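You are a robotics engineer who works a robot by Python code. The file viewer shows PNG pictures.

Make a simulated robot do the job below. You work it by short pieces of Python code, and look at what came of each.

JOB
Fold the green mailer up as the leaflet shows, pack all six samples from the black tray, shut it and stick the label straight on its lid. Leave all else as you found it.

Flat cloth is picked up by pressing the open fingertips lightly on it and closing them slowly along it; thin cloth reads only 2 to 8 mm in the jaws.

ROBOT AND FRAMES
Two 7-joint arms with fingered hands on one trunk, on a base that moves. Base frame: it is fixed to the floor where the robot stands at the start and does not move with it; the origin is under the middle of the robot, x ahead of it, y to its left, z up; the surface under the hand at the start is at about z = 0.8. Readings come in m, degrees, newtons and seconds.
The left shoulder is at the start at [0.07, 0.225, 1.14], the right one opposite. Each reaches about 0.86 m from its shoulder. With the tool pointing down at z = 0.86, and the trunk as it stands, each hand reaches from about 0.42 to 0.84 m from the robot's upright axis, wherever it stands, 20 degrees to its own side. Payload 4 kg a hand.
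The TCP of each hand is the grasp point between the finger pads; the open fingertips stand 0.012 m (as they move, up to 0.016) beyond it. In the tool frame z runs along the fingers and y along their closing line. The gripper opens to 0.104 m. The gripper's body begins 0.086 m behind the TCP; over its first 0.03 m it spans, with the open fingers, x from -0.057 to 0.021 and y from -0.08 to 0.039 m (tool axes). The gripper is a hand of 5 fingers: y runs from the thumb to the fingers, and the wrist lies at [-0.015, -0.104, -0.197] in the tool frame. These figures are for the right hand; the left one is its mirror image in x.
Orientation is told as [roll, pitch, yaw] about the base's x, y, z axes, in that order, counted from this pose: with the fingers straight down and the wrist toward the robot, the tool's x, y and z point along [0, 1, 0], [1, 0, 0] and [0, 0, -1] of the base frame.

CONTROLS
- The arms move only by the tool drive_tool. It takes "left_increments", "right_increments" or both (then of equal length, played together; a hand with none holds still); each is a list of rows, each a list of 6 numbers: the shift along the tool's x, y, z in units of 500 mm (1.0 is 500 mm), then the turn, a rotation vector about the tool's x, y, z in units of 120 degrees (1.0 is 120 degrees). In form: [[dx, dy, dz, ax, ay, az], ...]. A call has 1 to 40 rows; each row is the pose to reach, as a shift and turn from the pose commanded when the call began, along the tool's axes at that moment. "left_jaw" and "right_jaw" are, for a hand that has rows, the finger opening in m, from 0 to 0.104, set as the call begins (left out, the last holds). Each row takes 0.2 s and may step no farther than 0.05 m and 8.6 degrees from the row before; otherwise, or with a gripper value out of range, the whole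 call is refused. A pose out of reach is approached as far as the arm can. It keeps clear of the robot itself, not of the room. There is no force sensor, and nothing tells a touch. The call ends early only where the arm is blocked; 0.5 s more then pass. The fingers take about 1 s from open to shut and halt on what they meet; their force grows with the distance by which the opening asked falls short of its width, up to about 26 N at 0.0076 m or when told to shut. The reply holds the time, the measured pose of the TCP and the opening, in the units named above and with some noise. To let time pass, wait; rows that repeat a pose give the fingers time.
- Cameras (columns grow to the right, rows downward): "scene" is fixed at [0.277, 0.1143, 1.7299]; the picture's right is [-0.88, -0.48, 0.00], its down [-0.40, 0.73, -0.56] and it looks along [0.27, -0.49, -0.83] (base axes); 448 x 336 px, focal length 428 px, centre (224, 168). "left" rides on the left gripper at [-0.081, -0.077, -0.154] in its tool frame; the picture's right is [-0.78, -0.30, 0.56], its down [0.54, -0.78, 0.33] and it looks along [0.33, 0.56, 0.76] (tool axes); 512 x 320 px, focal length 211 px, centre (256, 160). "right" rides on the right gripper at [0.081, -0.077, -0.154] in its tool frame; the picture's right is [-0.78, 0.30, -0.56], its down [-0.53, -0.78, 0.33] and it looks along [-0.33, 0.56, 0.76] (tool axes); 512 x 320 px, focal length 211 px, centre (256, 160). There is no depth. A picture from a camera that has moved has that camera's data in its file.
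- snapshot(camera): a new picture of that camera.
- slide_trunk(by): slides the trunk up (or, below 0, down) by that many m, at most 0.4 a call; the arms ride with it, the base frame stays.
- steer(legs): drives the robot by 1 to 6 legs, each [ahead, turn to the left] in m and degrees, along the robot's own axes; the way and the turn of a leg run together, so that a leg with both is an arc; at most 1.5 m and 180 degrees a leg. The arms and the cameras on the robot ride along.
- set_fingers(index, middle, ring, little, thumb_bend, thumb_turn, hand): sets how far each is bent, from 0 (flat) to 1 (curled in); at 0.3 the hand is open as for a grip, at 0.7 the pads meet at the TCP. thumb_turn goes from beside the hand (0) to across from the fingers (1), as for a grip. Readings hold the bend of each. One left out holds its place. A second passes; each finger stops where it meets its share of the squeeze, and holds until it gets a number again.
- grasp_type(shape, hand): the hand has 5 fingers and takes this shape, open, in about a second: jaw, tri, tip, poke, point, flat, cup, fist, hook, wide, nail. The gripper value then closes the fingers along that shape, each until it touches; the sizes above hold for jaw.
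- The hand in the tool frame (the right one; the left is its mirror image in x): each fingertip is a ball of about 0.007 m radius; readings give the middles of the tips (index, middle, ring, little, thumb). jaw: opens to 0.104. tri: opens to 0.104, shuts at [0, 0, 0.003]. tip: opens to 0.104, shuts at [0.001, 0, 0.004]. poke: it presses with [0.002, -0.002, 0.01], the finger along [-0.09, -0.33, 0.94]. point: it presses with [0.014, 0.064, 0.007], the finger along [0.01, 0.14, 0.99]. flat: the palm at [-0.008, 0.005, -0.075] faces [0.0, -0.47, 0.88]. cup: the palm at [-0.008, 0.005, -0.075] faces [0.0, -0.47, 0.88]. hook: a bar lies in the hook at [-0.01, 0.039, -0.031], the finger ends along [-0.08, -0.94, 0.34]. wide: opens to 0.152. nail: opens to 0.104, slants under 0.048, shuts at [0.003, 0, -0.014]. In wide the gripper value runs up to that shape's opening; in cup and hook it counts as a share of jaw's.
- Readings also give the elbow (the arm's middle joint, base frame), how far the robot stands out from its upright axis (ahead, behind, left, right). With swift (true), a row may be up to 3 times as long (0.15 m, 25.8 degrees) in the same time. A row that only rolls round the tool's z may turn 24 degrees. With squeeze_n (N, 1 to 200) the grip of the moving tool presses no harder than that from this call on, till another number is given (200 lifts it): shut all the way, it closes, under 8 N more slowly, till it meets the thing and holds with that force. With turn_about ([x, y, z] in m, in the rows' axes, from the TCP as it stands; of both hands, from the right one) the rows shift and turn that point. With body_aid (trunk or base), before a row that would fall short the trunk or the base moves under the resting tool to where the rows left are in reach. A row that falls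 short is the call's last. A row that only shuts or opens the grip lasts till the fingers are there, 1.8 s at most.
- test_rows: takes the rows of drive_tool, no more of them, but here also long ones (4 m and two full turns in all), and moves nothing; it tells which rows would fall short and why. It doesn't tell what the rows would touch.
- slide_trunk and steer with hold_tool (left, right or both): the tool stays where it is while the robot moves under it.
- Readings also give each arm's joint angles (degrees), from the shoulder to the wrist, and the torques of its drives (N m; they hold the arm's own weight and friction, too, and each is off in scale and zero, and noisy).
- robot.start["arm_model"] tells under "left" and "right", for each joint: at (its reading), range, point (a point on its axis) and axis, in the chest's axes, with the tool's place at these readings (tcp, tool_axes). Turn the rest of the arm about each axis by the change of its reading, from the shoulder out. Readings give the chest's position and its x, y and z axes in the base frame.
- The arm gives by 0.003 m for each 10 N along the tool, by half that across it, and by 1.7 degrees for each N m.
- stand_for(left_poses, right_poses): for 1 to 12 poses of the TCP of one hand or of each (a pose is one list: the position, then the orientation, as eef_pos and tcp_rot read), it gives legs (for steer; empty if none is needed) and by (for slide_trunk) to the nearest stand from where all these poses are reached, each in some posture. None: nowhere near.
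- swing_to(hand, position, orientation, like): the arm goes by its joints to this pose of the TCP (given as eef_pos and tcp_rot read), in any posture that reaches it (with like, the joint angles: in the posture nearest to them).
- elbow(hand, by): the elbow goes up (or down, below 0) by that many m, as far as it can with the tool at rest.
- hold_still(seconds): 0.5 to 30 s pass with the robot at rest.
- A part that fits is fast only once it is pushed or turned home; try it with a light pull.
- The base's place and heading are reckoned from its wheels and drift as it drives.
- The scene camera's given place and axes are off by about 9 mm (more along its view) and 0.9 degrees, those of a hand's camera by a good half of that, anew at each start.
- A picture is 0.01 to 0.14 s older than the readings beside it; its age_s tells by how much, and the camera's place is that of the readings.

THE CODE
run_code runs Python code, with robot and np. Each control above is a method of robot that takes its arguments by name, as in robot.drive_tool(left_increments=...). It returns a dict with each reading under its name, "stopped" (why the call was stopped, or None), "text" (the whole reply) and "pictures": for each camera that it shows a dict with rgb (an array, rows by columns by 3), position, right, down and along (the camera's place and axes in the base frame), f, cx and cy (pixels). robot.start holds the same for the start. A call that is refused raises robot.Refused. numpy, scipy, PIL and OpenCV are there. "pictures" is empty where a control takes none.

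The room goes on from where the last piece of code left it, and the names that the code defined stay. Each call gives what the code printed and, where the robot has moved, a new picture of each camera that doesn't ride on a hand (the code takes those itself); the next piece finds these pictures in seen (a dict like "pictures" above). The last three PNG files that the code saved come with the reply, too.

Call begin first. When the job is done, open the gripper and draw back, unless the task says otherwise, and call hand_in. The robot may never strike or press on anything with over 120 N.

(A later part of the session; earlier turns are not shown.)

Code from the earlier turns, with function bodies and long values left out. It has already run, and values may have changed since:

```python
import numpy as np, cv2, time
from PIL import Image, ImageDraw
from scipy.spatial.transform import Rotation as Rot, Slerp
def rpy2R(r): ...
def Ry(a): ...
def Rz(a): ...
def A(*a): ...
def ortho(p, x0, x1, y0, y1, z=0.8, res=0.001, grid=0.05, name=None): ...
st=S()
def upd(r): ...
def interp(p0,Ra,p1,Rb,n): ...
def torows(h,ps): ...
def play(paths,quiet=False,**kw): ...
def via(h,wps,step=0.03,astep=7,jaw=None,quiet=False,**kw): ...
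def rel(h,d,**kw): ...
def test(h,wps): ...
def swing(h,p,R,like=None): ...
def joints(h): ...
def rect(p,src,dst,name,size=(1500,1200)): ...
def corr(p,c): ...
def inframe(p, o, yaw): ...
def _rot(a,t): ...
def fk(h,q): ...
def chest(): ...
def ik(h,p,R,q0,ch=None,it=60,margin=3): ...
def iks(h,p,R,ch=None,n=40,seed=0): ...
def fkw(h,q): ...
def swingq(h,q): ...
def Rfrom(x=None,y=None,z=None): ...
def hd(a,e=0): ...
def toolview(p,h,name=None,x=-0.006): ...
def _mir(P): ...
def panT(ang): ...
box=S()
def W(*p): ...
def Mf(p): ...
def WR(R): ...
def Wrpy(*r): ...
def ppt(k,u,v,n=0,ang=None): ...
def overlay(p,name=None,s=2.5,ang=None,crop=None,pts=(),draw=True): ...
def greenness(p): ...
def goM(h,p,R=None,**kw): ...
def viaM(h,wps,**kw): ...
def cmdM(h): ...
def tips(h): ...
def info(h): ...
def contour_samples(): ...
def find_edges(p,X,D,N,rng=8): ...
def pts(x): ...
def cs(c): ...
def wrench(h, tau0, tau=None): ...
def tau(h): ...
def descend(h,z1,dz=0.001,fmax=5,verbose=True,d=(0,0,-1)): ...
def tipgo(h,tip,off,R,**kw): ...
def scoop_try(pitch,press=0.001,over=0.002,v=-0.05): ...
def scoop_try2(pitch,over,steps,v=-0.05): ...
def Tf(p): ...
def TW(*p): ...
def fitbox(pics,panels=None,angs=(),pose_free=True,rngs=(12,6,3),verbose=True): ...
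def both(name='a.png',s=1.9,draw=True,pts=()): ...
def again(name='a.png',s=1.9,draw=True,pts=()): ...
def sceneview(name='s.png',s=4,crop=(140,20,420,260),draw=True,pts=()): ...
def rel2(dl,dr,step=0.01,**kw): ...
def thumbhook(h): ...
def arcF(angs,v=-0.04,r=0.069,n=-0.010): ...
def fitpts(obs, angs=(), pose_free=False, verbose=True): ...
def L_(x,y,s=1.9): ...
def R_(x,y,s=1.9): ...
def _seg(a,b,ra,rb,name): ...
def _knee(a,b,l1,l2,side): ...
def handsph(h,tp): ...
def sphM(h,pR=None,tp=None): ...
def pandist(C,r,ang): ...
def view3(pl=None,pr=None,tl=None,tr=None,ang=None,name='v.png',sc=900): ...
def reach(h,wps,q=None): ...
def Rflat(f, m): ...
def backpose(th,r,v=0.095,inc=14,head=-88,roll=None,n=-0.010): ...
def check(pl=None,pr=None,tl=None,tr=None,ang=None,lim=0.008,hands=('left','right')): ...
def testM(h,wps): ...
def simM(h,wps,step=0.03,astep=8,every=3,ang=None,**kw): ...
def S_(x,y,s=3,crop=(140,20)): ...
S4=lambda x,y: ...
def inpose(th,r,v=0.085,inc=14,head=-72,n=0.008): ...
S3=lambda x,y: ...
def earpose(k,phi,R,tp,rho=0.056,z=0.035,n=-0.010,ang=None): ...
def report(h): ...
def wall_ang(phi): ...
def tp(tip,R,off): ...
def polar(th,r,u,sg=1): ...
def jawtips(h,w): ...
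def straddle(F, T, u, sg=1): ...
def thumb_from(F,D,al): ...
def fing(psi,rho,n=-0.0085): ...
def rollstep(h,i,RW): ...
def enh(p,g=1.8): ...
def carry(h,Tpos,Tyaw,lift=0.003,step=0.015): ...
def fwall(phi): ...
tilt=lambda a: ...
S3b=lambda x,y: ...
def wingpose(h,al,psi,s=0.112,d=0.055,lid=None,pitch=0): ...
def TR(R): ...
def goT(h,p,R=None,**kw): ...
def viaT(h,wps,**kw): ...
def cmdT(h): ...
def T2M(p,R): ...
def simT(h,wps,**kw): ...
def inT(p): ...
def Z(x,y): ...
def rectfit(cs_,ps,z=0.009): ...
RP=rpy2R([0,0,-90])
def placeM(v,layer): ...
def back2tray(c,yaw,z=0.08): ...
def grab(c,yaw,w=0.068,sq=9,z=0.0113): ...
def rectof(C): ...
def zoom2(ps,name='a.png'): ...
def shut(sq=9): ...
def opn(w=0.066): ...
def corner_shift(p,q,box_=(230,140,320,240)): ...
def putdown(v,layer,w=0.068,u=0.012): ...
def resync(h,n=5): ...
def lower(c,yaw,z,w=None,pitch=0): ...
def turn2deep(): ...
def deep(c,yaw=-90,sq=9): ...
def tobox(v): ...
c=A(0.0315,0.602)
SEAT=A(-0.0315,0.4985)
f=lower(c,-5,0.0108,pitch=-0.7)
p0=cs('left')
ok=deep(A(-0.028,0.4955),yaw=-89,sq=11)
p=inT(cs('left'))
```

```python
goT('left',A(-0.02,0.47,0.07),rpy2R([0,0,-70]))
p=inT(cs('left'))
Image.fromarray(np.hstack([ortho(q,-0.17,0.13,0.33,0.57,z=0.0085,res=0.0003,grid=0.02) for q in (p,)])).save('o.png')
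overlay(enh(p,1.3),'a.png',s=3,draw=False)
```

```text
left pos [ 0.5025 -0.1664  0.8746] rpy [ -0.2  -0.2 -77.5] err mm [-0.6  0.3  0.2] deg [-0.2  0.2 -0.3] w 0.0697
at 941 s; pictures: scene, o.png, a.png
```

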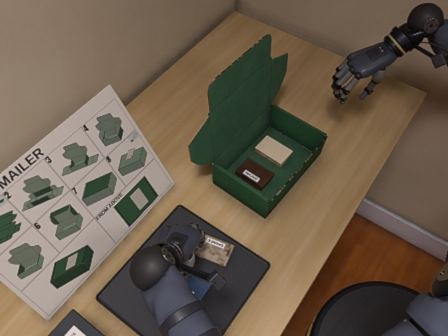

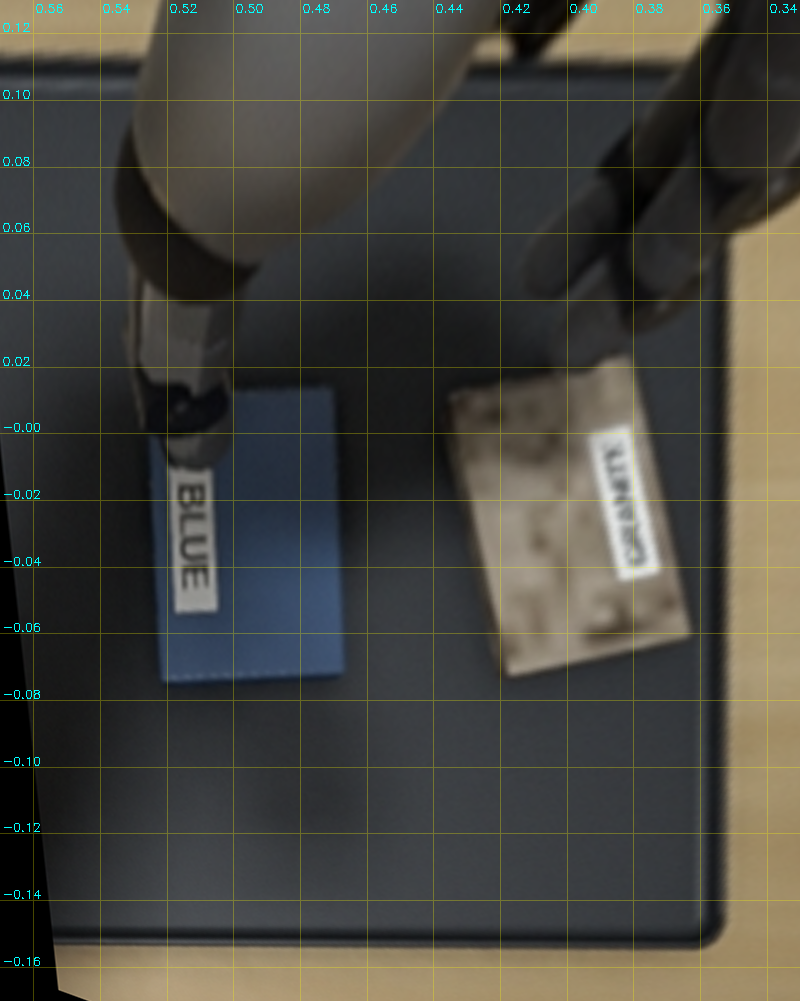

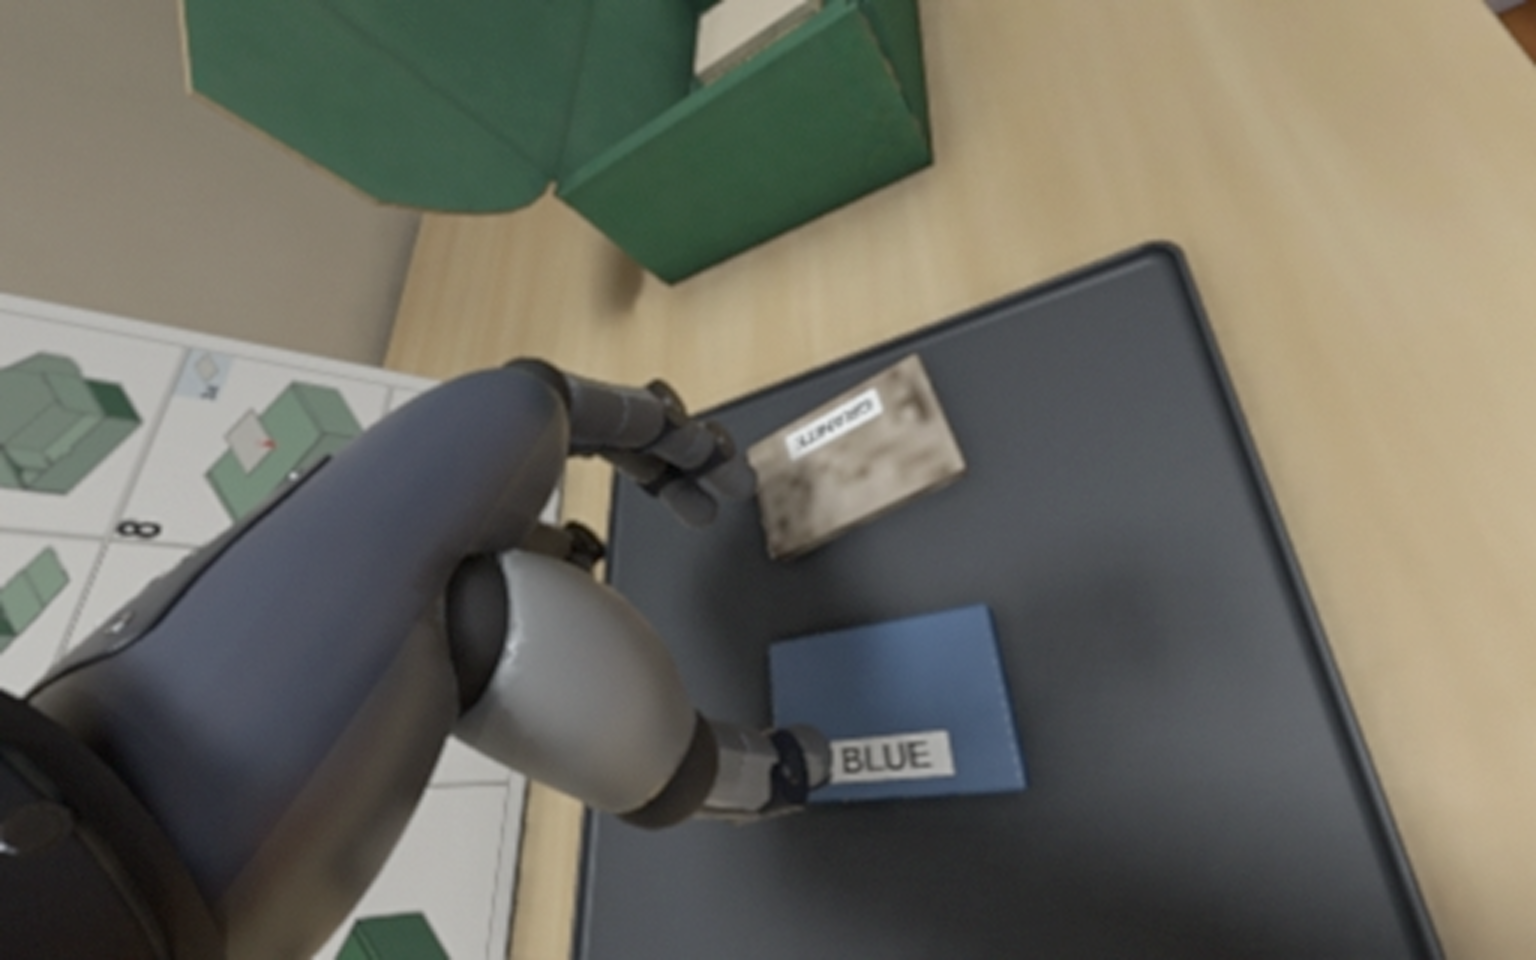

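```python
c=A(-0.0245,0.399)
goT('left',A(*c,0.05),rpy2R([0,-0.7,12.3]),jaw=0.102,quiet=True)
f=lower(c,12.3,0.0108,pitch=-0.7);p0=cs('left')
if f<8:
    w=shut(8);p1=cs('left')
    goT('left',A(c[0]+0.005,c[1]+0.01,0.016),step=0.005,quiet=True);print(st.r['left_gripper_width'])
    GR=A(0.032,0.499)
    if st.r['left_gripper_width']>0.075:
        viaT('left',[(A(0.025,0.42,0.016),rpy2R([0,-0.7,2.5])),(A(GR[0],0.432,0.0205),rpy2R([0,6.7,2.5])),(A(*GR,0.0205),None),(A(*GR,0.017),None)],step=0.01)
    zoom2([p0,p1,cs('left')])
    if st.r['left_gripper_width']>0.075:
        opn(0.103);viaT('left',[(A(*GR,0.045),None)],quiet=True);viaT('left',[(A(*GR,0.045),rpy2R([0,0,-87.5]))],jaw=0.07)
        p=inT(cs('left'));Image.fromarray(ortho(p,-0.06,0.11,0.43,0.57,z=0.014,res=0.00025,grid=0.02)).save('o.png')
else: zoom2([p0])
```

```text
lower F [0.5 0.5 0.8] [-0.5 -0.1  0.4]
shut 0.0838
0.0826
left pos [ 0.5577 -0.1441  0.8215] rpy [-0.2  6.6 -4.9] err mm [-0.7  0.4  0.1] deg [-0.2 -0.1 -0.2] w 0.0826
left pos [ 0.5564 -0.1441  0.8489] rpy [  0.   -0.2 -94.9] err mm [-2.   0.4 -0.5] deg [-0.2  0.  -0.2] w 0.0706
at 958 s; pictures: scene, a.png, o.png
```

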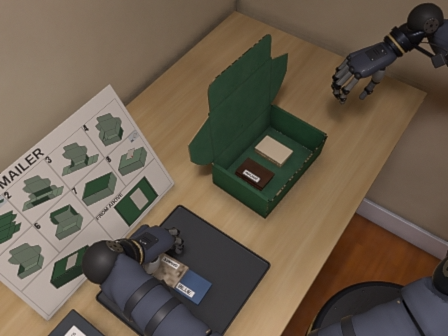

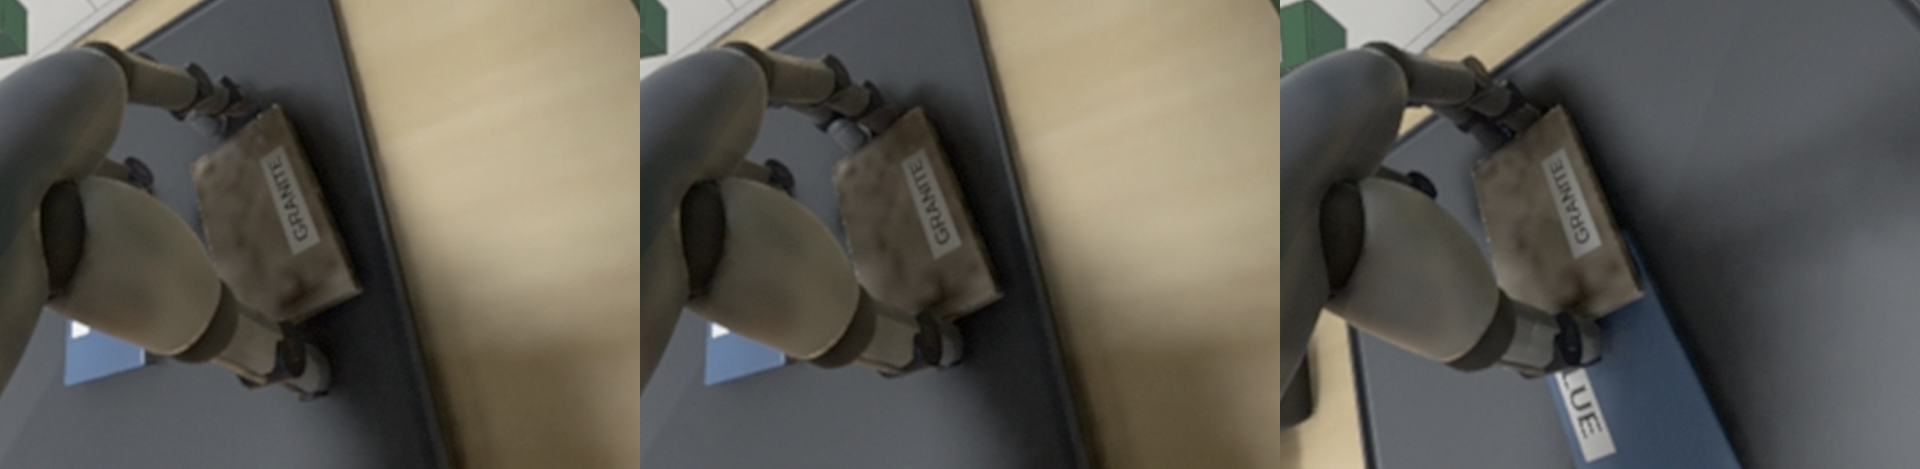

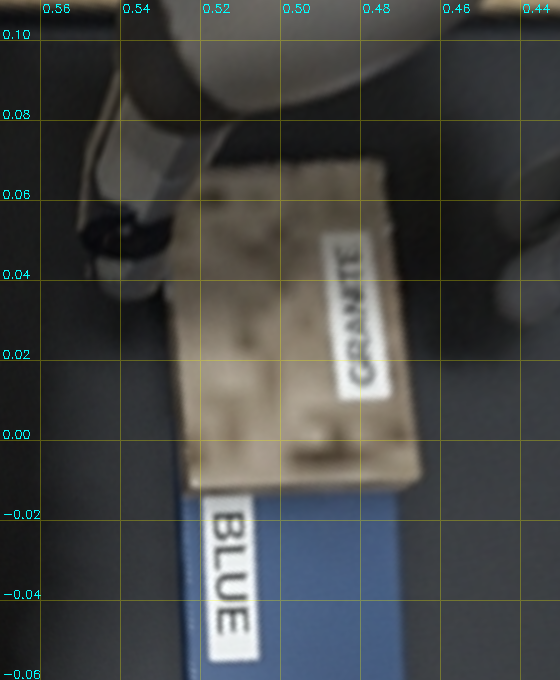

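```python
GR=A(0.0315,0.498)
f=lower(GR,-87,0.0112,pitch=-0.8);p0=cs('left')
shut(9);p1=cs('left')
def gray(p): return np.float32(cv2.cvtColor(np.asarray(p['rgb']).astype(np.uint8),cv2.COLOR_RGB2GRAY))
def track(p,q,bx):
    a,b=gray(p),gray(q);t=a[bx[1]:bx[3],bx[0]:bx[2]];wm=np.float32([[1,0,bx[0]],[0,1,bx[1]]])
    try: cc_,wm=cv2.findTransformECC(t,b,wm,cv2.MOTION_TRANSLATION,(3,60,1e-5),None,3)
    except Exception: return None
    return np.round(wm[:,2]-bx[:2],2)
BX=[(262,156,292,186),(272,186,304,216),(226,178,252,206)]
goT('left',A(*GR,0.0152),step=0.003,quiet=True)
ps=[]
for i in range(7):
    q=cs('left');ps.append(q);print(st.r['time_s'],st.r['left_gripper_width'],[track(p1,q,b) for b in BX],np.array(st.r['left_fingertips'])[[0,1,4]].ravel())
    upd(robot.hold_still(seconds=2))
zoom2([p0,p1,ps[-1]])
```

```text
lower F [-0.1  0.1  2.6] [-0.   0.1  1. ]
shut 0.0488
963.3 0.0487 [array([-0.29, -0.05]), array([0.32, 0.51]), array([ 0.04, -0.12])] [-0.009   0.0304  0.0037  0.0091  0.0313  0.0041  0.0001 -0.0353  0.0036]
965.3 0.0487 [array([-0.31, -0.05]), array([0.36, 0.62]), array([ 0.05, -0.13])] [-0.009   0.0304  0.0037  0.0091  0.0313  0.0041  0.0001 -0.0353  0.0036]
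967.3 0.0487 [array([-0.3 , -0.04]), array([0.39, 0.59]), array([ 0.06, -0.12])] [-0.009   0.0304  0.0037  0.0091  0.0313  0.0041  0.0001 -0.0353  0.0036]
969.3 0.0487 [array([-0.28, -0.03]), array([0.38, 0.57]), array([ 0.05, -0.11])] [-0.009   0.0304  0.0037  0.0091  0.0313  0.0041  0.0001 -0.0353  0.0036]
971.3 0.0487 [array([-0.3 , -0.02]), array([0.38, 0.59]), array([ 0.06, -0.13])] [-0.009   0.0304  0.0037  0.0091  0.0313  0.0041  0.0001 -0.0353  0.0036]
973.3 0.049 [array([ 0.17, -0.6 ]), array([0.99, 0.01]), array([ 0.07, -0.24])] [-0.009   0.0304  0.0037  0.0076  0.0294  0.0041 -0.001  -0.0347  0.003 ]
975.3 0.0487 [array([0.02, 0.59]), array([0.31, 1.14]), array([0.03, 0.02])] [-0.009   0.0304  0.0037  0.0076  0.0294  0.0041  0.0012 -0.0351  0.0031]
at 977 s; pictures: scene, a.png
```

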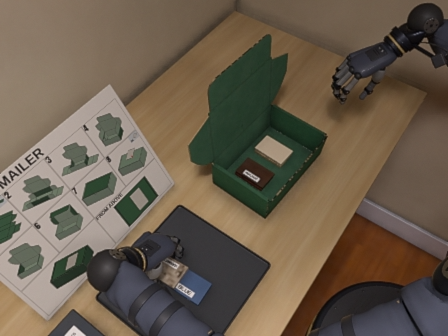

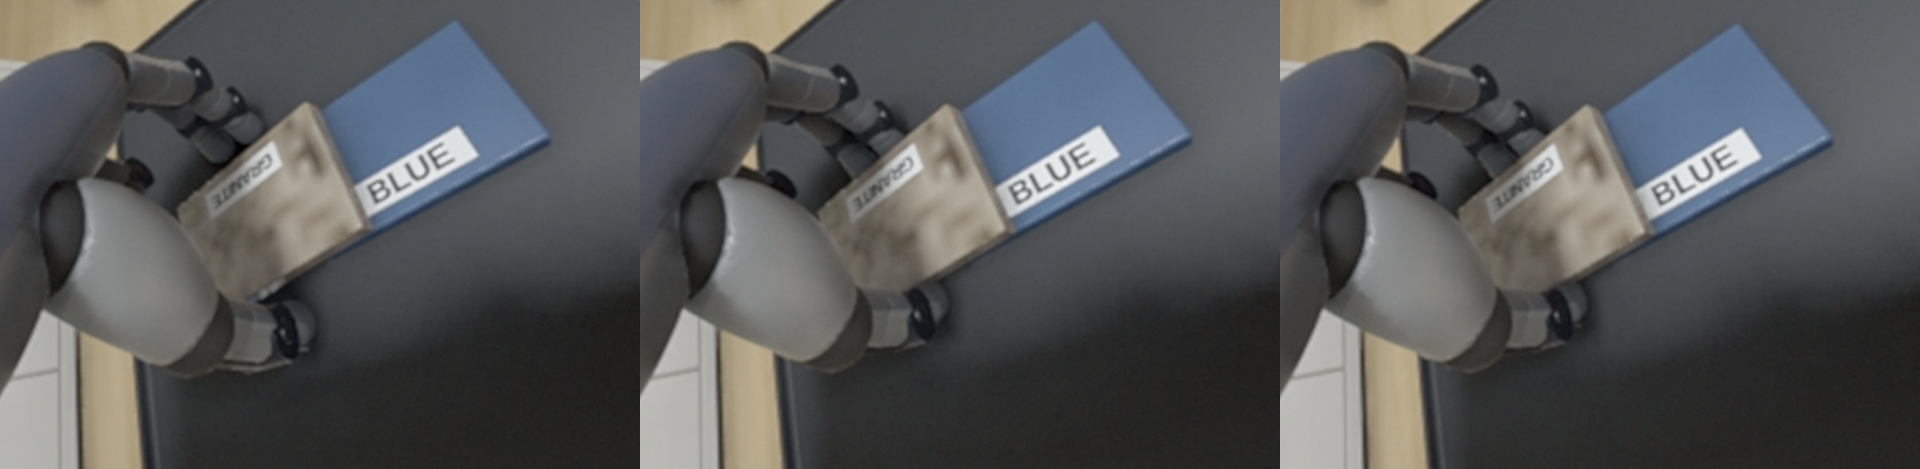

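```python
def watch(n,dt=0.5,ref=None):
    ref=ref or p1;out=[]
    for i in range(n):
        upd(robot.hold_still(seconds=dt));q=cs('left');t=np.array(st.r['left_fingertips'])
        print(st.r['time_s'],st.r['left_gripper_width'],[track(ref,q,b) for b in BX[:2]],t[4],t[1],st.r['left_bend'])
watch(5)
goT('left',cmdT('left')[0],squeeze_n=5.5,quiet=True);print('--- 5.5 N')
watch(8,1.0)
```

```text
977.8 0.0485 [array([ 0.7 , -0.46]), array([ 1.18, -0.11])] [ 0.0002 -0.0353  0.0029] [0.0078 0.0312 0.0043] [0.52, 0.52, 1.0, 1.0, 0.52, 1.0]
978.3 0.0485 [array([ 0.69, -0.47]), array([ 1.14, -0.08])] [ 0.0002 -0.0353  0.0029] [0.0078 0.0312 0.0043] [0.52, 0.52, 1.0, 1.0, 0.52, 1.0]
978.8 0.0485 [array([ 0.7 , -0.47]), array([ 1.15, -0.09])] [ 0.0002 -0.0353  0.0029] [0.0078 0.0312 0.0043] [0.52, 0.52, 1.0, 1.0, 0.52, 1.0]
979.3 0.0485 [array([ 0.7, -0.5]), array([ 1.17, -0.08])] [ 0.0002 -0.0353  0.0029] [0.0078 0.0312 0.0043] [0.52, 0.52, 1.0, 1.0, 0.52, 1.0]
979.8 0.0485 [array([0.67, 0.05]), array([0.79, 0.48])] [ 0.0002 -0.0353  0.0029] [0.0078 0.0312 0.0043] [0.52, 0.52, 1.0, 1.0, 0.51, 1.0]
--- 5.5 N
981.5 0.0488 [array([ 0.62, -0.22]), array([1.11, 0.07])] [ 0.0002 -0.0353  0.0029] [0.0084 0.0306 0.0038] [0.51, 0.52, 1.0, 1.0, 0.5, 1.0]
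982.5 0.0488 [array([ 0.64, -0.22]), array([1.13, 0.09])] [ 0.0002 -0.0353  0.0029] [0.0084 0.0306 0.0038] [0.51, 0.52, 1.0, 1.0, 0.5, 1.0]
983.5 0.0491 [array([0.64, 0.84]), array([0.5 , 1.04])] [ 0.0012 -0.036   0.0039] [0.0084 0.0306 0.0038] [0.52, 0.52, 1.0, 1.0, 0.51, 1.0]
984.5 0.0489 [array([0.82, 0.75]), array([0.82, 0.83])] [-0.0006 -0.0349  0.0027] [0.0084 0.0306 0.0038] [0.52, 0.52, 1.0, 1.0, 0.5, 1.0]
985.5 0.0489 [array([0.81, 0.71]), array([0.83, 0.84])] [-0.0006 -0.0349  0.0027] [0.0084 0.0306 0.0038] [0.52, 0.52, 1.0, 1.0, 0.5, 1.0]
986.5 0.049 [array([0.87, 0.22]), array([1.07, 0.44])] [-0.0006 -0.0349  0.0027] [0.0084 0.0306 0.0038] [0.51, 0.52, 1.0, 1.0, 0.51, 1.0]
987.5 0.049 [array([0.83, 0.36]), array([0.86, 0.55])] [-0.0006 -0.0349  0.0027] [0.0084 0.0306 0.0038] [0.51, 0.52, 1.0, 1.0, 0.51, 1.0]
988.5 0.049 [array([0.83, 0.35]), array([0.88, 0.55])] [-0.0006 -0.0349  0.0027] [0.0084 0.0306 0.0038] [0.51, 0.52, 1.0, 1.0, 0.51, 1.0]
at 988 s; pictures: scene
```

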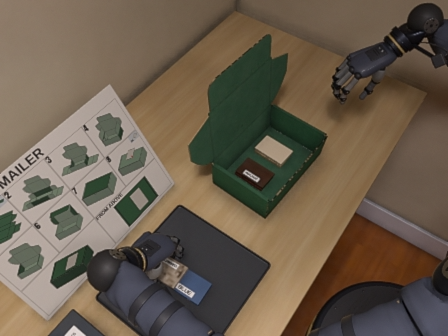

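```python
goT('left',A(*GR,0.0118),step=0.003,quiet=True);opn(0.064)
goT('left',A(*GR,0.0112),quiet=True);shut(6.5);p1=cs('left')
goT('left',A(GR[0]-0.005,GR[1]-0.01,0.022),step=0.006,quiet=True);p2=cs('left');print([track(p1,p2,b) for b in BX[:2]])
RPt=Ry(-7)@RP
viaM('left',[T2M(A(0.0,0.40,0.026),Ry(-7)@rpy2R([0,0,-93.2]))],step=0.02,quiet=True);p3=cs('left');print([track(p1,p3,b) for b in BX[:2]],st.r['left_gripper_width'])
t=track(p1,p3,BX[0])
if st.r['left_gripper_width']>0.046 and t is not None and np.abs(t).max()<1.5:
    viaM('left',[(A(-0.008,0.205,0.06),RPt),(A(-0.005,0.18,0.108),RPt),(A(0.0,0.06,0.108),RPt),(A(0.008,-0.02,0.09),RPt),(A(0.012,-0.044,0.06),RPt),(A(0.012,-0.044,0.031),RPt)],step=0.022,quiet=True)
p4=cs('left');print([track(p1,p4,b) for b in BX[:2]],st.r['left_gripper_width']);zoom2([p2,p3,p4])
```

```text
shut 0.0501
[array([-0.65, -0.13]), array([-9.55,  7.61])]
[array([-0.89, -0.13]), array([-8.15,  9.05])] 0.0501
[array([0.52, 0.83]), array([4.08, 9.56])] 0.0501
at 1001 s; pictures: scene, a.png
```

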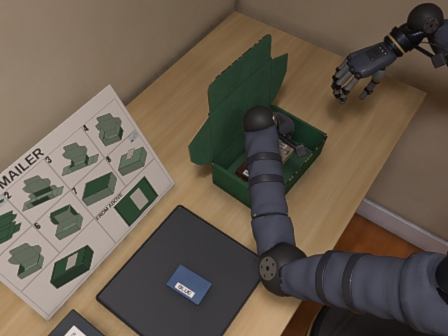

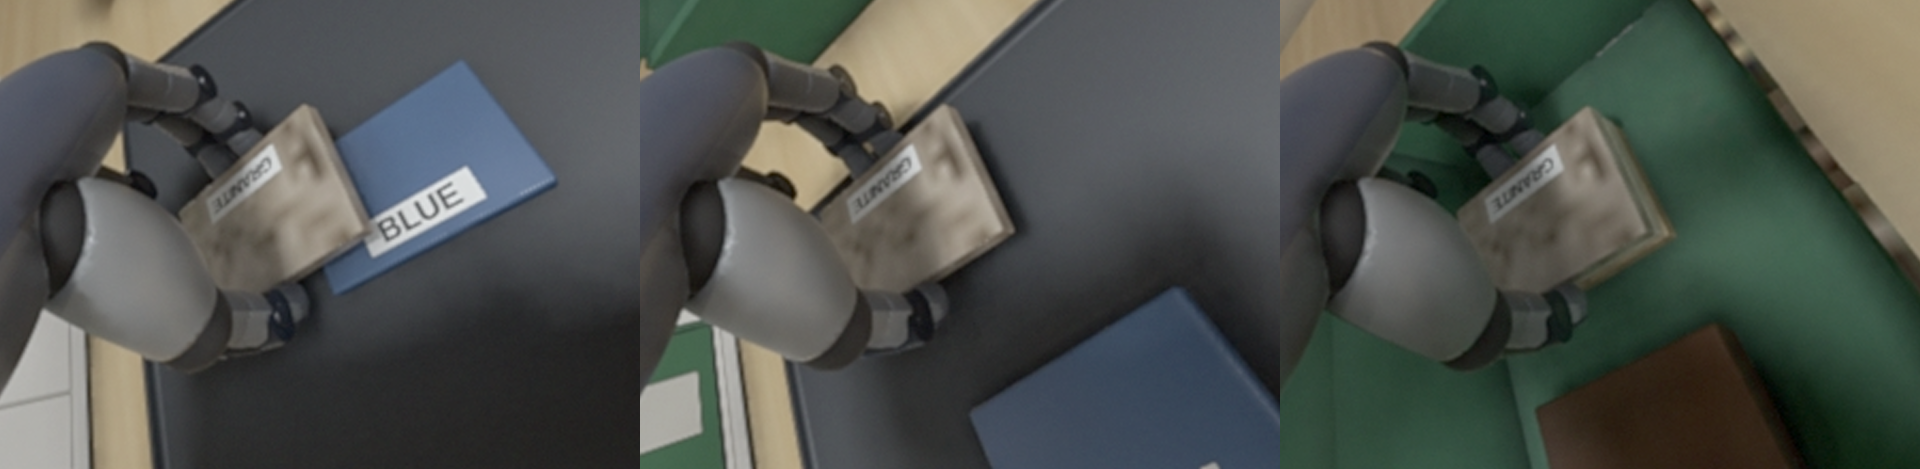

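```python
def setdown(u,v,Rp,rng=0.013,w=0.068):
    log=descend('left',rng,dz=0.001,fmax=1.8,verbose=False)
    print('down at',np.round(cmdM('left')[0],4),np.round([l[2][2] for l in log],1),'w',st.r['left_gripper_width'])
    goM('left',cmdM('left')[0]+A(0,0,0.0007),jaw=w,quiet=True);upd(robot.hold_still(seconds=0.7))
    viaM('left',[(A(u,v,0.05),Rp),(A(0.0,v,0.125),RP)],step=0.02,quiet=True)
setdown(0.012,-0.044,RPt)
both('b.png',draw=False)
cb_=A(-0.030,0.4965)
viaM('left',[(A(-0.02,0.2,0.125),RP),T2M(A(*cb_,0.06),rpy2R([0,0,-88])),T2M(A(*cb_,0.04),rpy2R([0,0,-88]))],step=0.03,jaw=0.07)
p=inT(cs('left'))
Image.fromarray(ortho(p,-0.17,0.04,0.43,0.57,z=0.0085,res=0.0003,grid=0.02)).save('o.png')
```

```text
down at [ 0.012 -0.044  0.025] [0.  0.7 0.9 0.2 0.9 3.6] w 0.0496
left pos [ 0.4951 -0.1388  0.8437] rpy [ -0.3   0.  -95.4] err mm [-1.4  0.4 -0.7] deg [ 0.   0.3 -0.2] w 0.071
at 1011 s; pictures: scene, b.png, o.png
```

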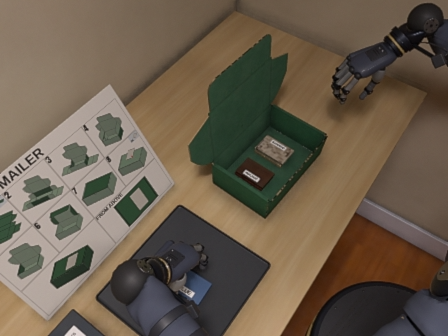

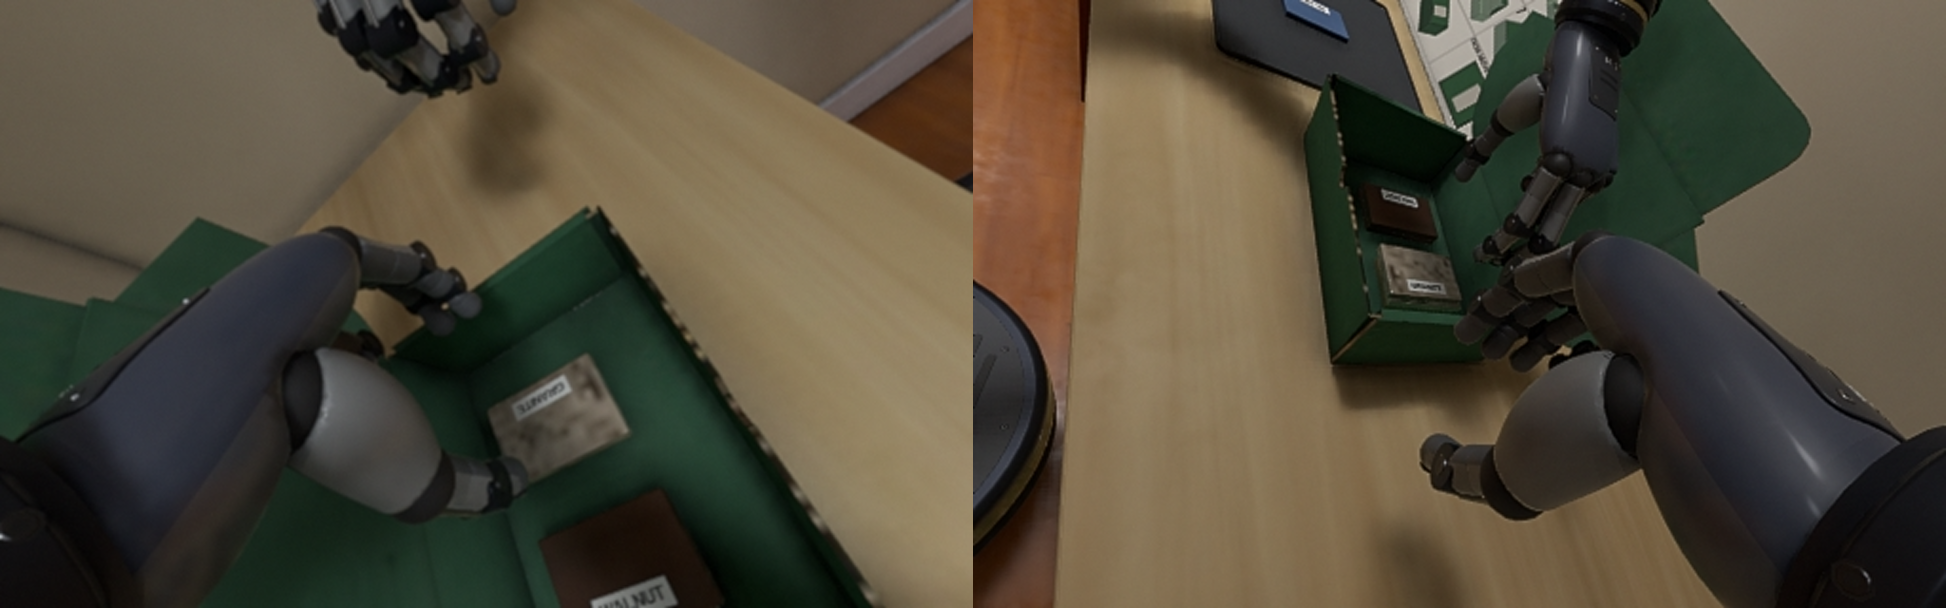

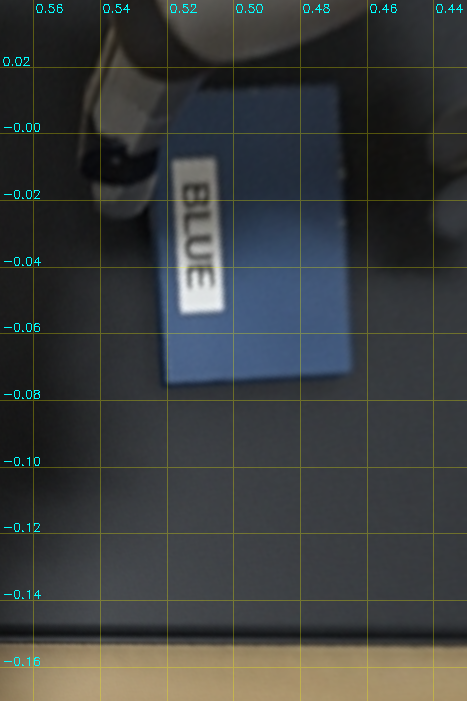

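```python
cb_=A(-0.0295,0.495)
lower(cb_,-87.7,0.0112,pitch=-0.8);shut(6.5)
BR=A(-0.1265,0.47);R0_=rpy2R([0,-0.8,-90])
viaT('left',[(A(*cb_,0.02),None),(A(*BR,0.02),Ry(6)@R0_),(A(*BR,0.0158),None)],step=0.012)
p0=cs('left');opn(0.067)
t0=tau('left');goT('left',A(BR[0]+0.001,BR[1],0.0112),R0_,step=0.003);print(wrench('left',t0));p1=cs('left')
shut(6.5);p2=cs('left')
goT('left',A(BR[0]+0.01,BR[1]-0.01,0.024),Ry(-3)@R0_,step=0.006,quiet=True);p3=cs('left');print(st.r['left_gripper_width'])
zoom2([p0,p1,p2,p3])
```

```text
lower F [ 0.6 -0.7 -1.1] [ 0.4 -0.1 -0.6]
shut 0.0501
left pos [ 0.3968 -0.1521  0.8206] rpy [ -5.8  -0.7 -97. ] err mm [-0.7  1.2  0.4] deg [ 0.1 -0.2  0.1] w 0.0499
left pos [ 0.3981 -0.1531  0.8172] rpy [  0.   -1.1 -97.5] err mm [-0.4  0.4  1.6] deg [-0.3  0.  -0.3] w 0.0673
[-0.649   1.3193  0.5233]
shut 0.0497
0.0497
at 1024 s; pictures: scene, a.png
```

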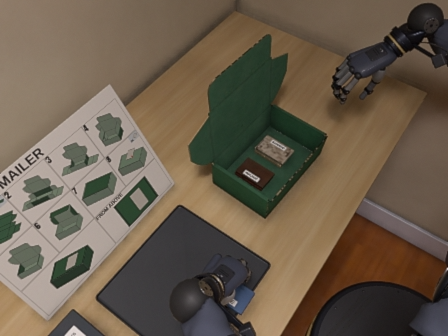

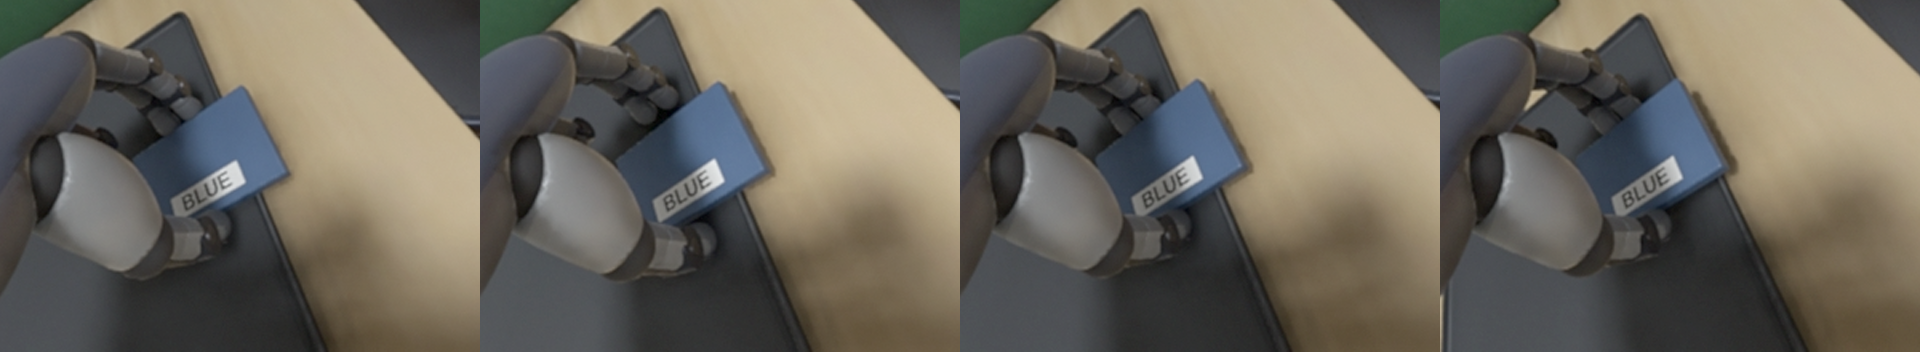

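```python
RPt=Ry(-6)@RP;p1=p3
viaM('left',[T2M(A(-0.02,0.40,0.026),Ry(-6)@rpy2R([0,0,-93.2]))],step=0.02,quiet=True);p3=cs('left');print(st.r['left_gripper_width'],track(p1,p3,(258,202,290,224)))
if st.r['left_gripper_width']>0.046:
    viaM('left',[(A(-0.008,0.205,0.06),RPt),(A(-0.005,0.18,0.108),RPt),(A(0.0,0.06,0.108),RPt),(A(0.012,0.045,0.07),RPt),(A(0.012,0.045,0.031),RPt)],step=0.022,quiet=True)
    p4=cs('left');print(st.r['left_gripper_width'])
    if st.r['left_gripper_width']>0.046: setdown(0.012,0.045,RPt)
    zoom2([p3,p4],'b.png')
both('a.png',draw=False)
```

```text
0.0497 [-0.13  0.18]
0.0498
down at [0.012 0.045 0.025] [0.  1.2 0.8 0.9 0.6 2.3] w 0.0498
at 1036 s; pictures: scene, b.png, a.png
```

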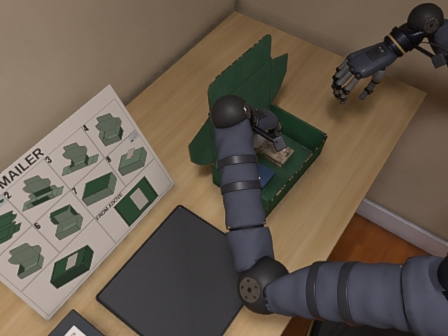

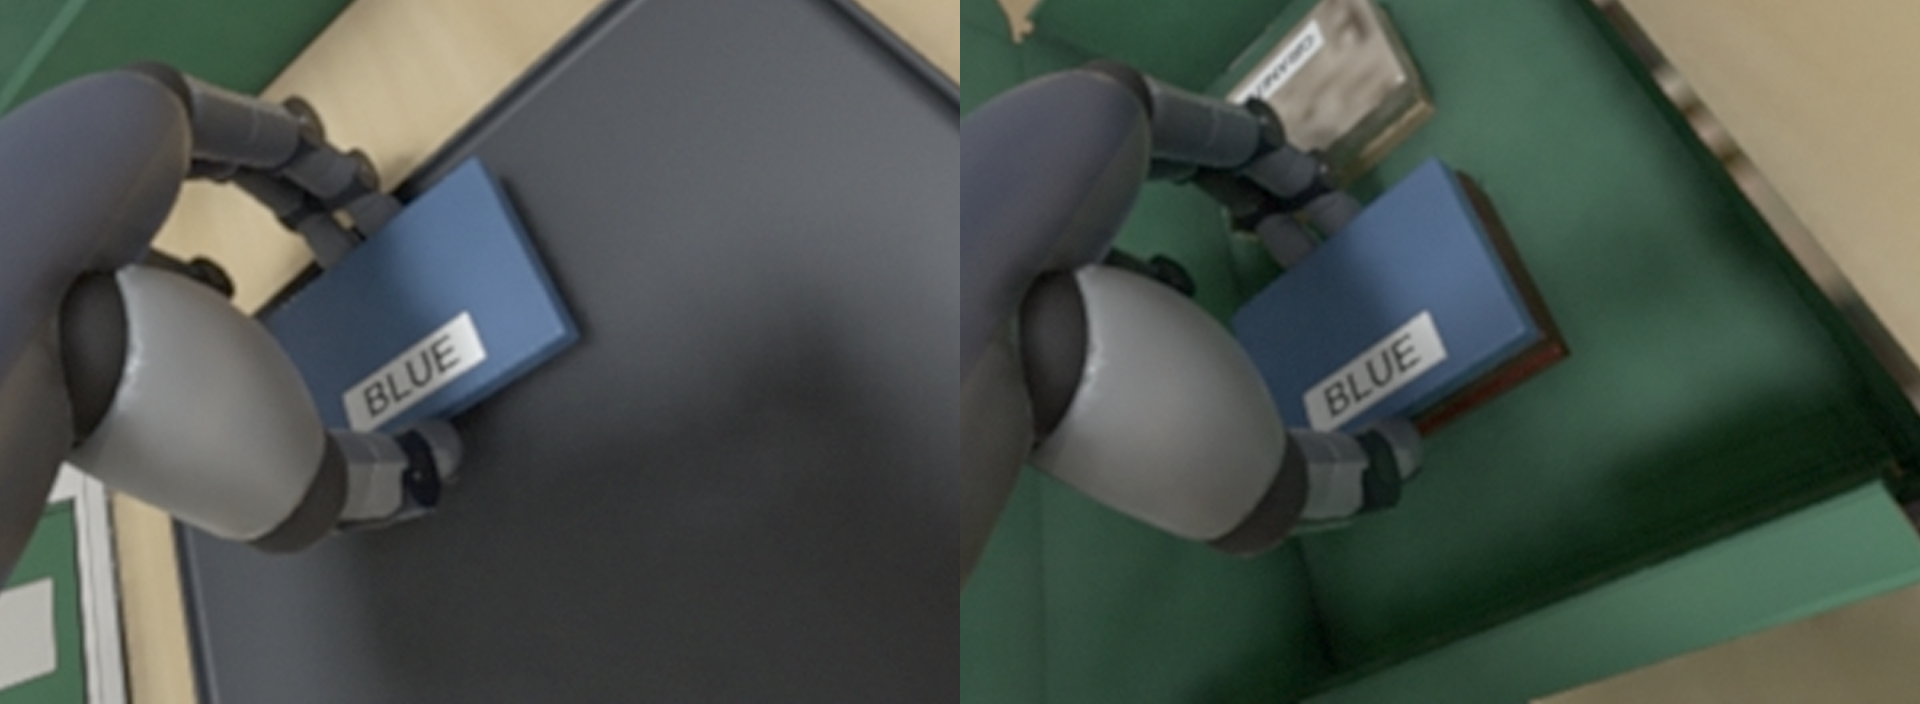

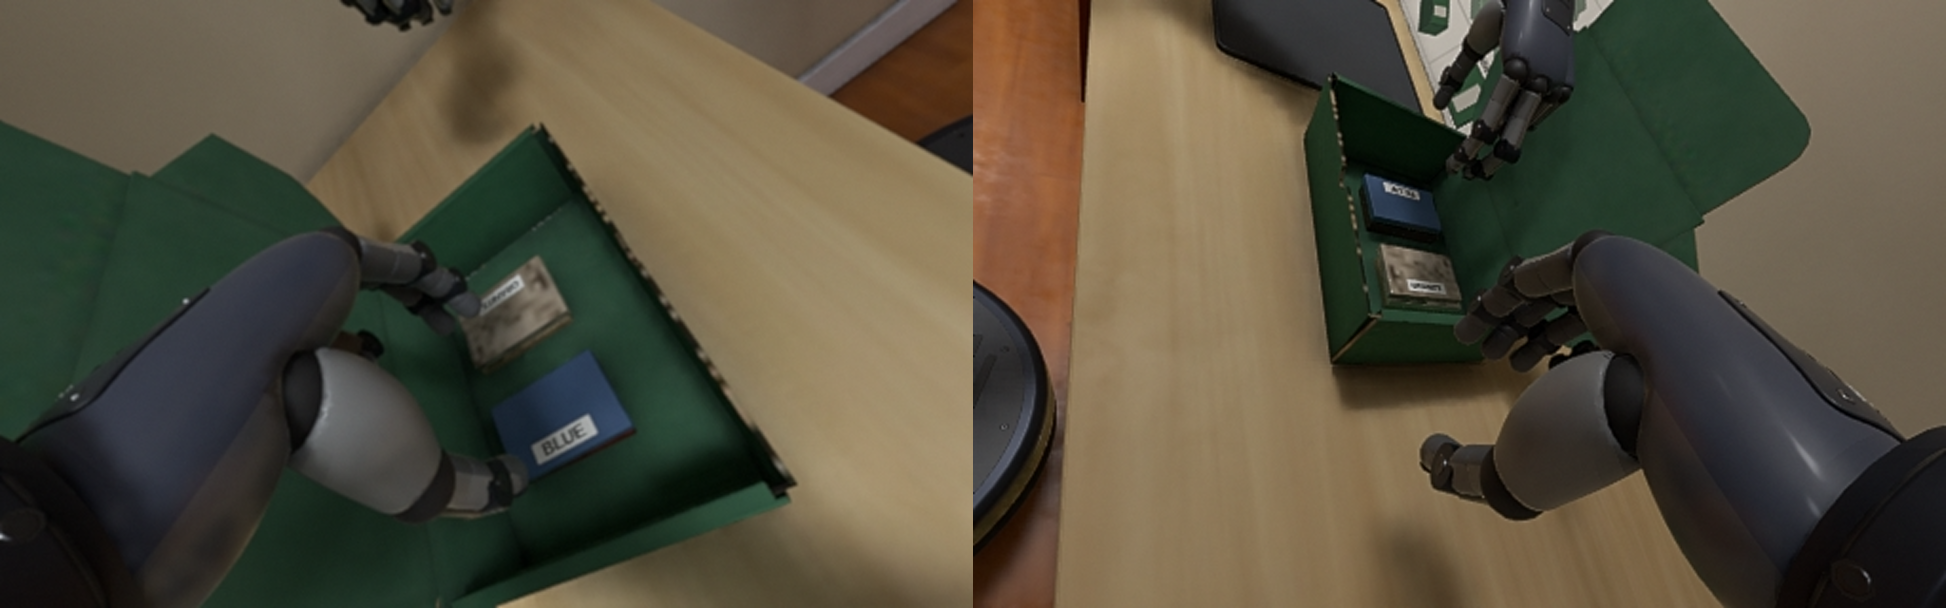

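```python
def wingpose(h,al,psi,dip=45,s=0.108,d=0.056,lid=None):
    sg=1 if h=='left' else -1;k='wingL' if sg>0 else 'wingR'
    a=dict(box.ang);a[k]=al
    if lid is not None: a['lid']=lid
    X=ppt(k,0.164+s,sg*(0.115+d),-0.0015,a);Q=Rz(sg*psi)
    R=Rfrom(y=Q@A(1,0,0),z=Q@A(0,-sg*np.cos(np.radians(dip)),-np.sin(np.radians(dip))))
    return X-0.0035*R[:,2],R
def tritips(h,w):
    a=w/2+0.007;t=np.array([[0.009,a,0.004],[-0.009,a,0.004],[-0.025,-0.007,-0.056],[-0.036,-0.008,-0.062],[0,-a-0.001,0.003]])
    return t*[1 if h=='right' else -1,1,1]
WS=[(0,0),(0,12),(20,26),(45,42),(70,56),(100,68)]
for dip in (30,50):
    print('dip',dip)
    out={h:reach(h,[wingpose(h,al,ps,dip) for al,ps in WS]) for h in ('left','right')}
    for i,(al,ps) in enumerate(WS):
        a=dict(box.ang,wingL=al,wingR=al)
        print(al,ps,*[str(np.round(out[h][i][0]))+('E' if out[h][i][1]>1e-3 else '')+str(np.round(out[h][i][2],2)) for h in out])
        print('     ',check(wingpose('left',al,ps,dip),wingpose('right',al,ps,dip),tritips('left',0.003),tritips('right',0.003),ang=a,lim=0.004))
```

```text
dip 30
0 0 [ 27.  35.  -5.  91.  76. -60.  32.][-0.27  0.55  0.16] [ 43.  17. -11.  72.  72. -68.  20.][-0.33 -0.19  0.18]
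      LR 318(iT,iT) | l-wingL:iT-1,mT+1,i2+1,tT+1 | r-wingR:iT-1,mT+1,i2+1,tT+1
0 12 [ 22.  35.  -5. 101.  60. -54.  51.][-0.3   0.55  0.15] [ 37.  18. -11.  84.  60. -61.  36.][-0.35 -0.19  0.15]
      LR 321(iT,iT) | l-wingL:mT+0,iT+0,i2+1,tT+1 | r-wingR:mT+0,iT+0,i2+1,tT+1
20 26 [ 15.  32.  -5. 114.  34. -56.  75.][-0.33  0.54  0.13] [ 29.  17. -13. 100.  39. -58.  58.][-0.39 -0.18  0.12]
      LR 314(tT,tT) | l-wingL:iT+0,mT+0,i2+1,tT+1 | r-wingR:iT+0,mT+0,i2+1,tT+1
45 42 [ 12.  21.  -8. 124.   5. -67.  91.][-0.35  0.49  0.09] [ 22.  10. -14. 112.  11. -64.  77.][-0.41 -0.13  0.1 ]
      LR 285(tT,tT) | l-wingL:iT-1,mT+1,tT+1,i2+1 | r-wingR:iT-1,mT+1,tT+1,i2+1
70 56 [ 12.   9. -15. 126. -20. -77.  99.][-0.36  0.42  0.08] [ 18.  -1. -19. 116. -15. -70.  88.][-0.42 -0.06  0.08]
      LR 195(cam,cam) | l-wingL:iT-2,tT+1,mT+1,i2+1 | r-wingR:iT-2,tT+1,mT+1,i2+1
100 68 [ 14.  -1. -23. 121. -42. -84. 106.][-0.36  0.35  0.08] [ 16. -11. -25. 112. -38. -73.  98.][-0.42 -0.    0.09]
      LR 56(wrist,wrist) | l-wingL:iT-4,tT-1,t2-1,i2+0 | r-wingR:iT-4,tT-1,t2-1,i2+0
dip 50
0 0 [ 35.  36. -12.  96.  58. -71.  38.][-0.25  0.54  0.18] [ 48.  18. -17.  78.  56. -74.  24.][-0.31 -0.19  0.19]
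      LR 313(iT,iT) | l-wingL:iT+0,mT+0,i2+1,tT+1 | r-wingR:iT+0,mT+0,i2+1,tT+1
0 12 [ 32.  35. -12. 103.  45. -72.  55.][-0.26  0.54  0.17] [ 44.  18. -19.  87.  44. -73.  40.][-0.32 -0.19  0.18]
      LR 317(iT,iT) | l-wingL:mT-1,tT+1,iT+1,i2+1 | r-wingR:mT-1,tT+1,iT+1,i2+1
20 26 [ 28.  34. -14. 114.  29. -78.  74.][-0.27  0.54  0.16] [ 39.  18. -20.  99.  29. -76.  60.][-0.34 -0.18  0.16]
      LR 286(cam,cam) | l-wingL:mT+0,iT+0,tT+1,i2+1 | r-wingR:mT+0,iT+0,tT+1,i2+1
45 42 [ 28.  28. -20. 121.   9. -92.  90.][-0.27  0.51  0.14] [ 35.  13. -25. 109.   9. -85.  78.][-0.35 -0.16  0.14]
      LR 210(cam,cam) | l-wingL:iT-1,mT+1,i2+1,tT+1 | r-wingR:iT-1,mT+1,i2+1,tT+1
70 56 [  31.   20.  -28.  121.   -8. -105.  100.][-0.26  0.46  0.13] [ 35.   7. -31. 111.  -8. -96.  90.][-0.34 -0.12  0.13]
      LR 128(cam,cam) | l-wingL:iT-2,i2+0,tT+1,mT+1 | r-wingR:iT-2,i2+0,tT+1,mT+1
100 68 [  32.    6.  -30.  115.  -27. -112.  101.][-0.26  0.38  0.12] [  37.   -1.  -36.  106.  -22. -104.   99.][-0.33 -0.08  0.14]
      LR 25(wrist,wrist) | l-wingL:iT-5,i2-2,tT-1,t2+0 | r-wingR:iT-5,i2-2,tT-1,t2+0
at 1036 s; pictures: none, as the robot has not moved
```

```python
def playM(W_,step=0.02,astep=6,**kw):
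    # same number of waypoints for both hands, in step
    paths={h:[] for h in W_};cur={h:st.cmd[h] for h in W_}
    for i in range(len(next(iter(W_.values())))):
        tg={h:(W(W_[h][i][0]),WR(W_[h][i][1])) for h in W_}
        n=max(max(1,int(np.ceil(np.linalg.norm(tg[h][0]-cur[h][0])/step)),int(np.ceil(np.degrees(Rot.from_matrix(cur[h][1].T@tg[h][1]).magnitude())/astep))) for h in W_)
        for h in W_: paths[h]+=interp(*cur[h],*tg[h],n);cur[h]=tg[h]
    return play(paths,**kw)
upd(robot.grasp_type(shape='tri',hand='right'))
def backoff(ps,d): return (ps[0]-ps[1][:,2]*d,ps[1])
pre={h:backoff(wingpose(h,0,0,30),0.06) for h in ('left','right')}
WL=[(A(-0.03,0.2,0.16),rpy2R([0,0,-70])),(A(0.0,0.27,0.21),pre['left'][1]),pre['left']]
WRt=[(A(-0.07,-0.22,0.18),rpy2R([10,-5,40])),(A(0.0,-0.25,0.21),pre['right'][1]),pre['right']]
simM('left',WL,every=4);simM('right',WRt,every=4)
playM({'left':WL,'right':WRt},step=0.03,astep=7,left_jaw=0.04,right_jaw=0.04)
both('a.png',draw=False);st.ps=cs('scene')
fitbox([st.pl,st.pr,st.ps],['lid','tuck','wingL','wingR'],angs=('lid',),rngs=(6,3));again('a.png');info('left');info('right')
```

```text
0 [ 47.  29. -34.  92.  74. -88. -39.]  [-0.2   0.49  0.2 ] LR 156(m1,iT)
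4 [ 38.  43. -23. 104.  78. -87. -30.]  [-0.25  0.58  0.21] LR 255(m1,iT)
8 [ 29.  49. -11. 102.  86. -82. -18.]  [-0.28  0.61  0.21] LR 314(iT,iT)
12 [ 19.  49.   1. 100.  92. -74.   0.]  [-0.32  0.62  0.2 ] LR 353(iT,iT)
16 [  8.  47.  12. 103.  92. -65.  23.]  [-0.35  0.62  0.18] LR 396(iT,m1)
20 [ 24.  44.   0.  93.  86. -62.  31.]  [-0.3   0.59  0.18] LR 378(tT,m1)
21 [ 29.  42.  -4.  88.  84. -62.  30.]  [-0.27  0.58  0.19] LR 373(tT,m1)
0 [ 31.  37. -17. 112.  73. -84. -19.]  [-0.42 -0.27  0.17] LR 137(m1,iT)
4 [ 35.  34. -12. 101.  75. -86.  -2.]  [-0.4  -0.26  0.18] LR 162(m1,iT)
8 [ 32.  30.  -4.  92.  79. -80.  14.]  [-0.4  -0.25  0.16] LR 200(m1,iT)
12 [ 39.  25.  -4.  80.  77. -75.  21.]  [-0.36 -0.22  0.17] LR 211(m1,tT)
14 [ 47.  21.  -8.  68.  76. -73.  17.]  [-0.32 -0.21  0.2 ] LR 201(m1,tT)
left pos [ 0.6077 -0.3029  1.0247] rpy [-60.1  -0.3 -10.8] err mm [-1.6  2.1 -1.1] deg [-0.2 -0.3 -0.3] w 0.0397
right pos [ 0.528  -0.7523  1.0251] rpy [ 60.2   0.3 -10.3] err mm [ 0.8 -2.8 -0.7] deg [0.3 0.3 0.2] w 0.0388
box T [-0.0023  0.127   0.    ] yaw -3.33 {'front': 86, 'back': 89, 'lid': -2.4, 'feL': 90, 'beL': 90, 'sideL': 90, 'stripL': 90, 'inL': 90, 'feR': 90, 'beR': 90, 'sideR': 90, 'stripR': 90, 'inR': 90} [52, 38, 86] med 0.47
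left q [ 28.  41.  -2.  88.  84. -63.  29.] elbowM [-0.2968  0.4313  0.186 ] tcpM [0.0901 0.2267 0.2203]
right q [ 48.  21.  -8.  67.  76. -73.  17.] elbowM [-0.2998 -0.3563  0.1987] tcpM [ 0.0941 -0.2297  0.2207]
at 1042 s; pictures: scene, a.png
```

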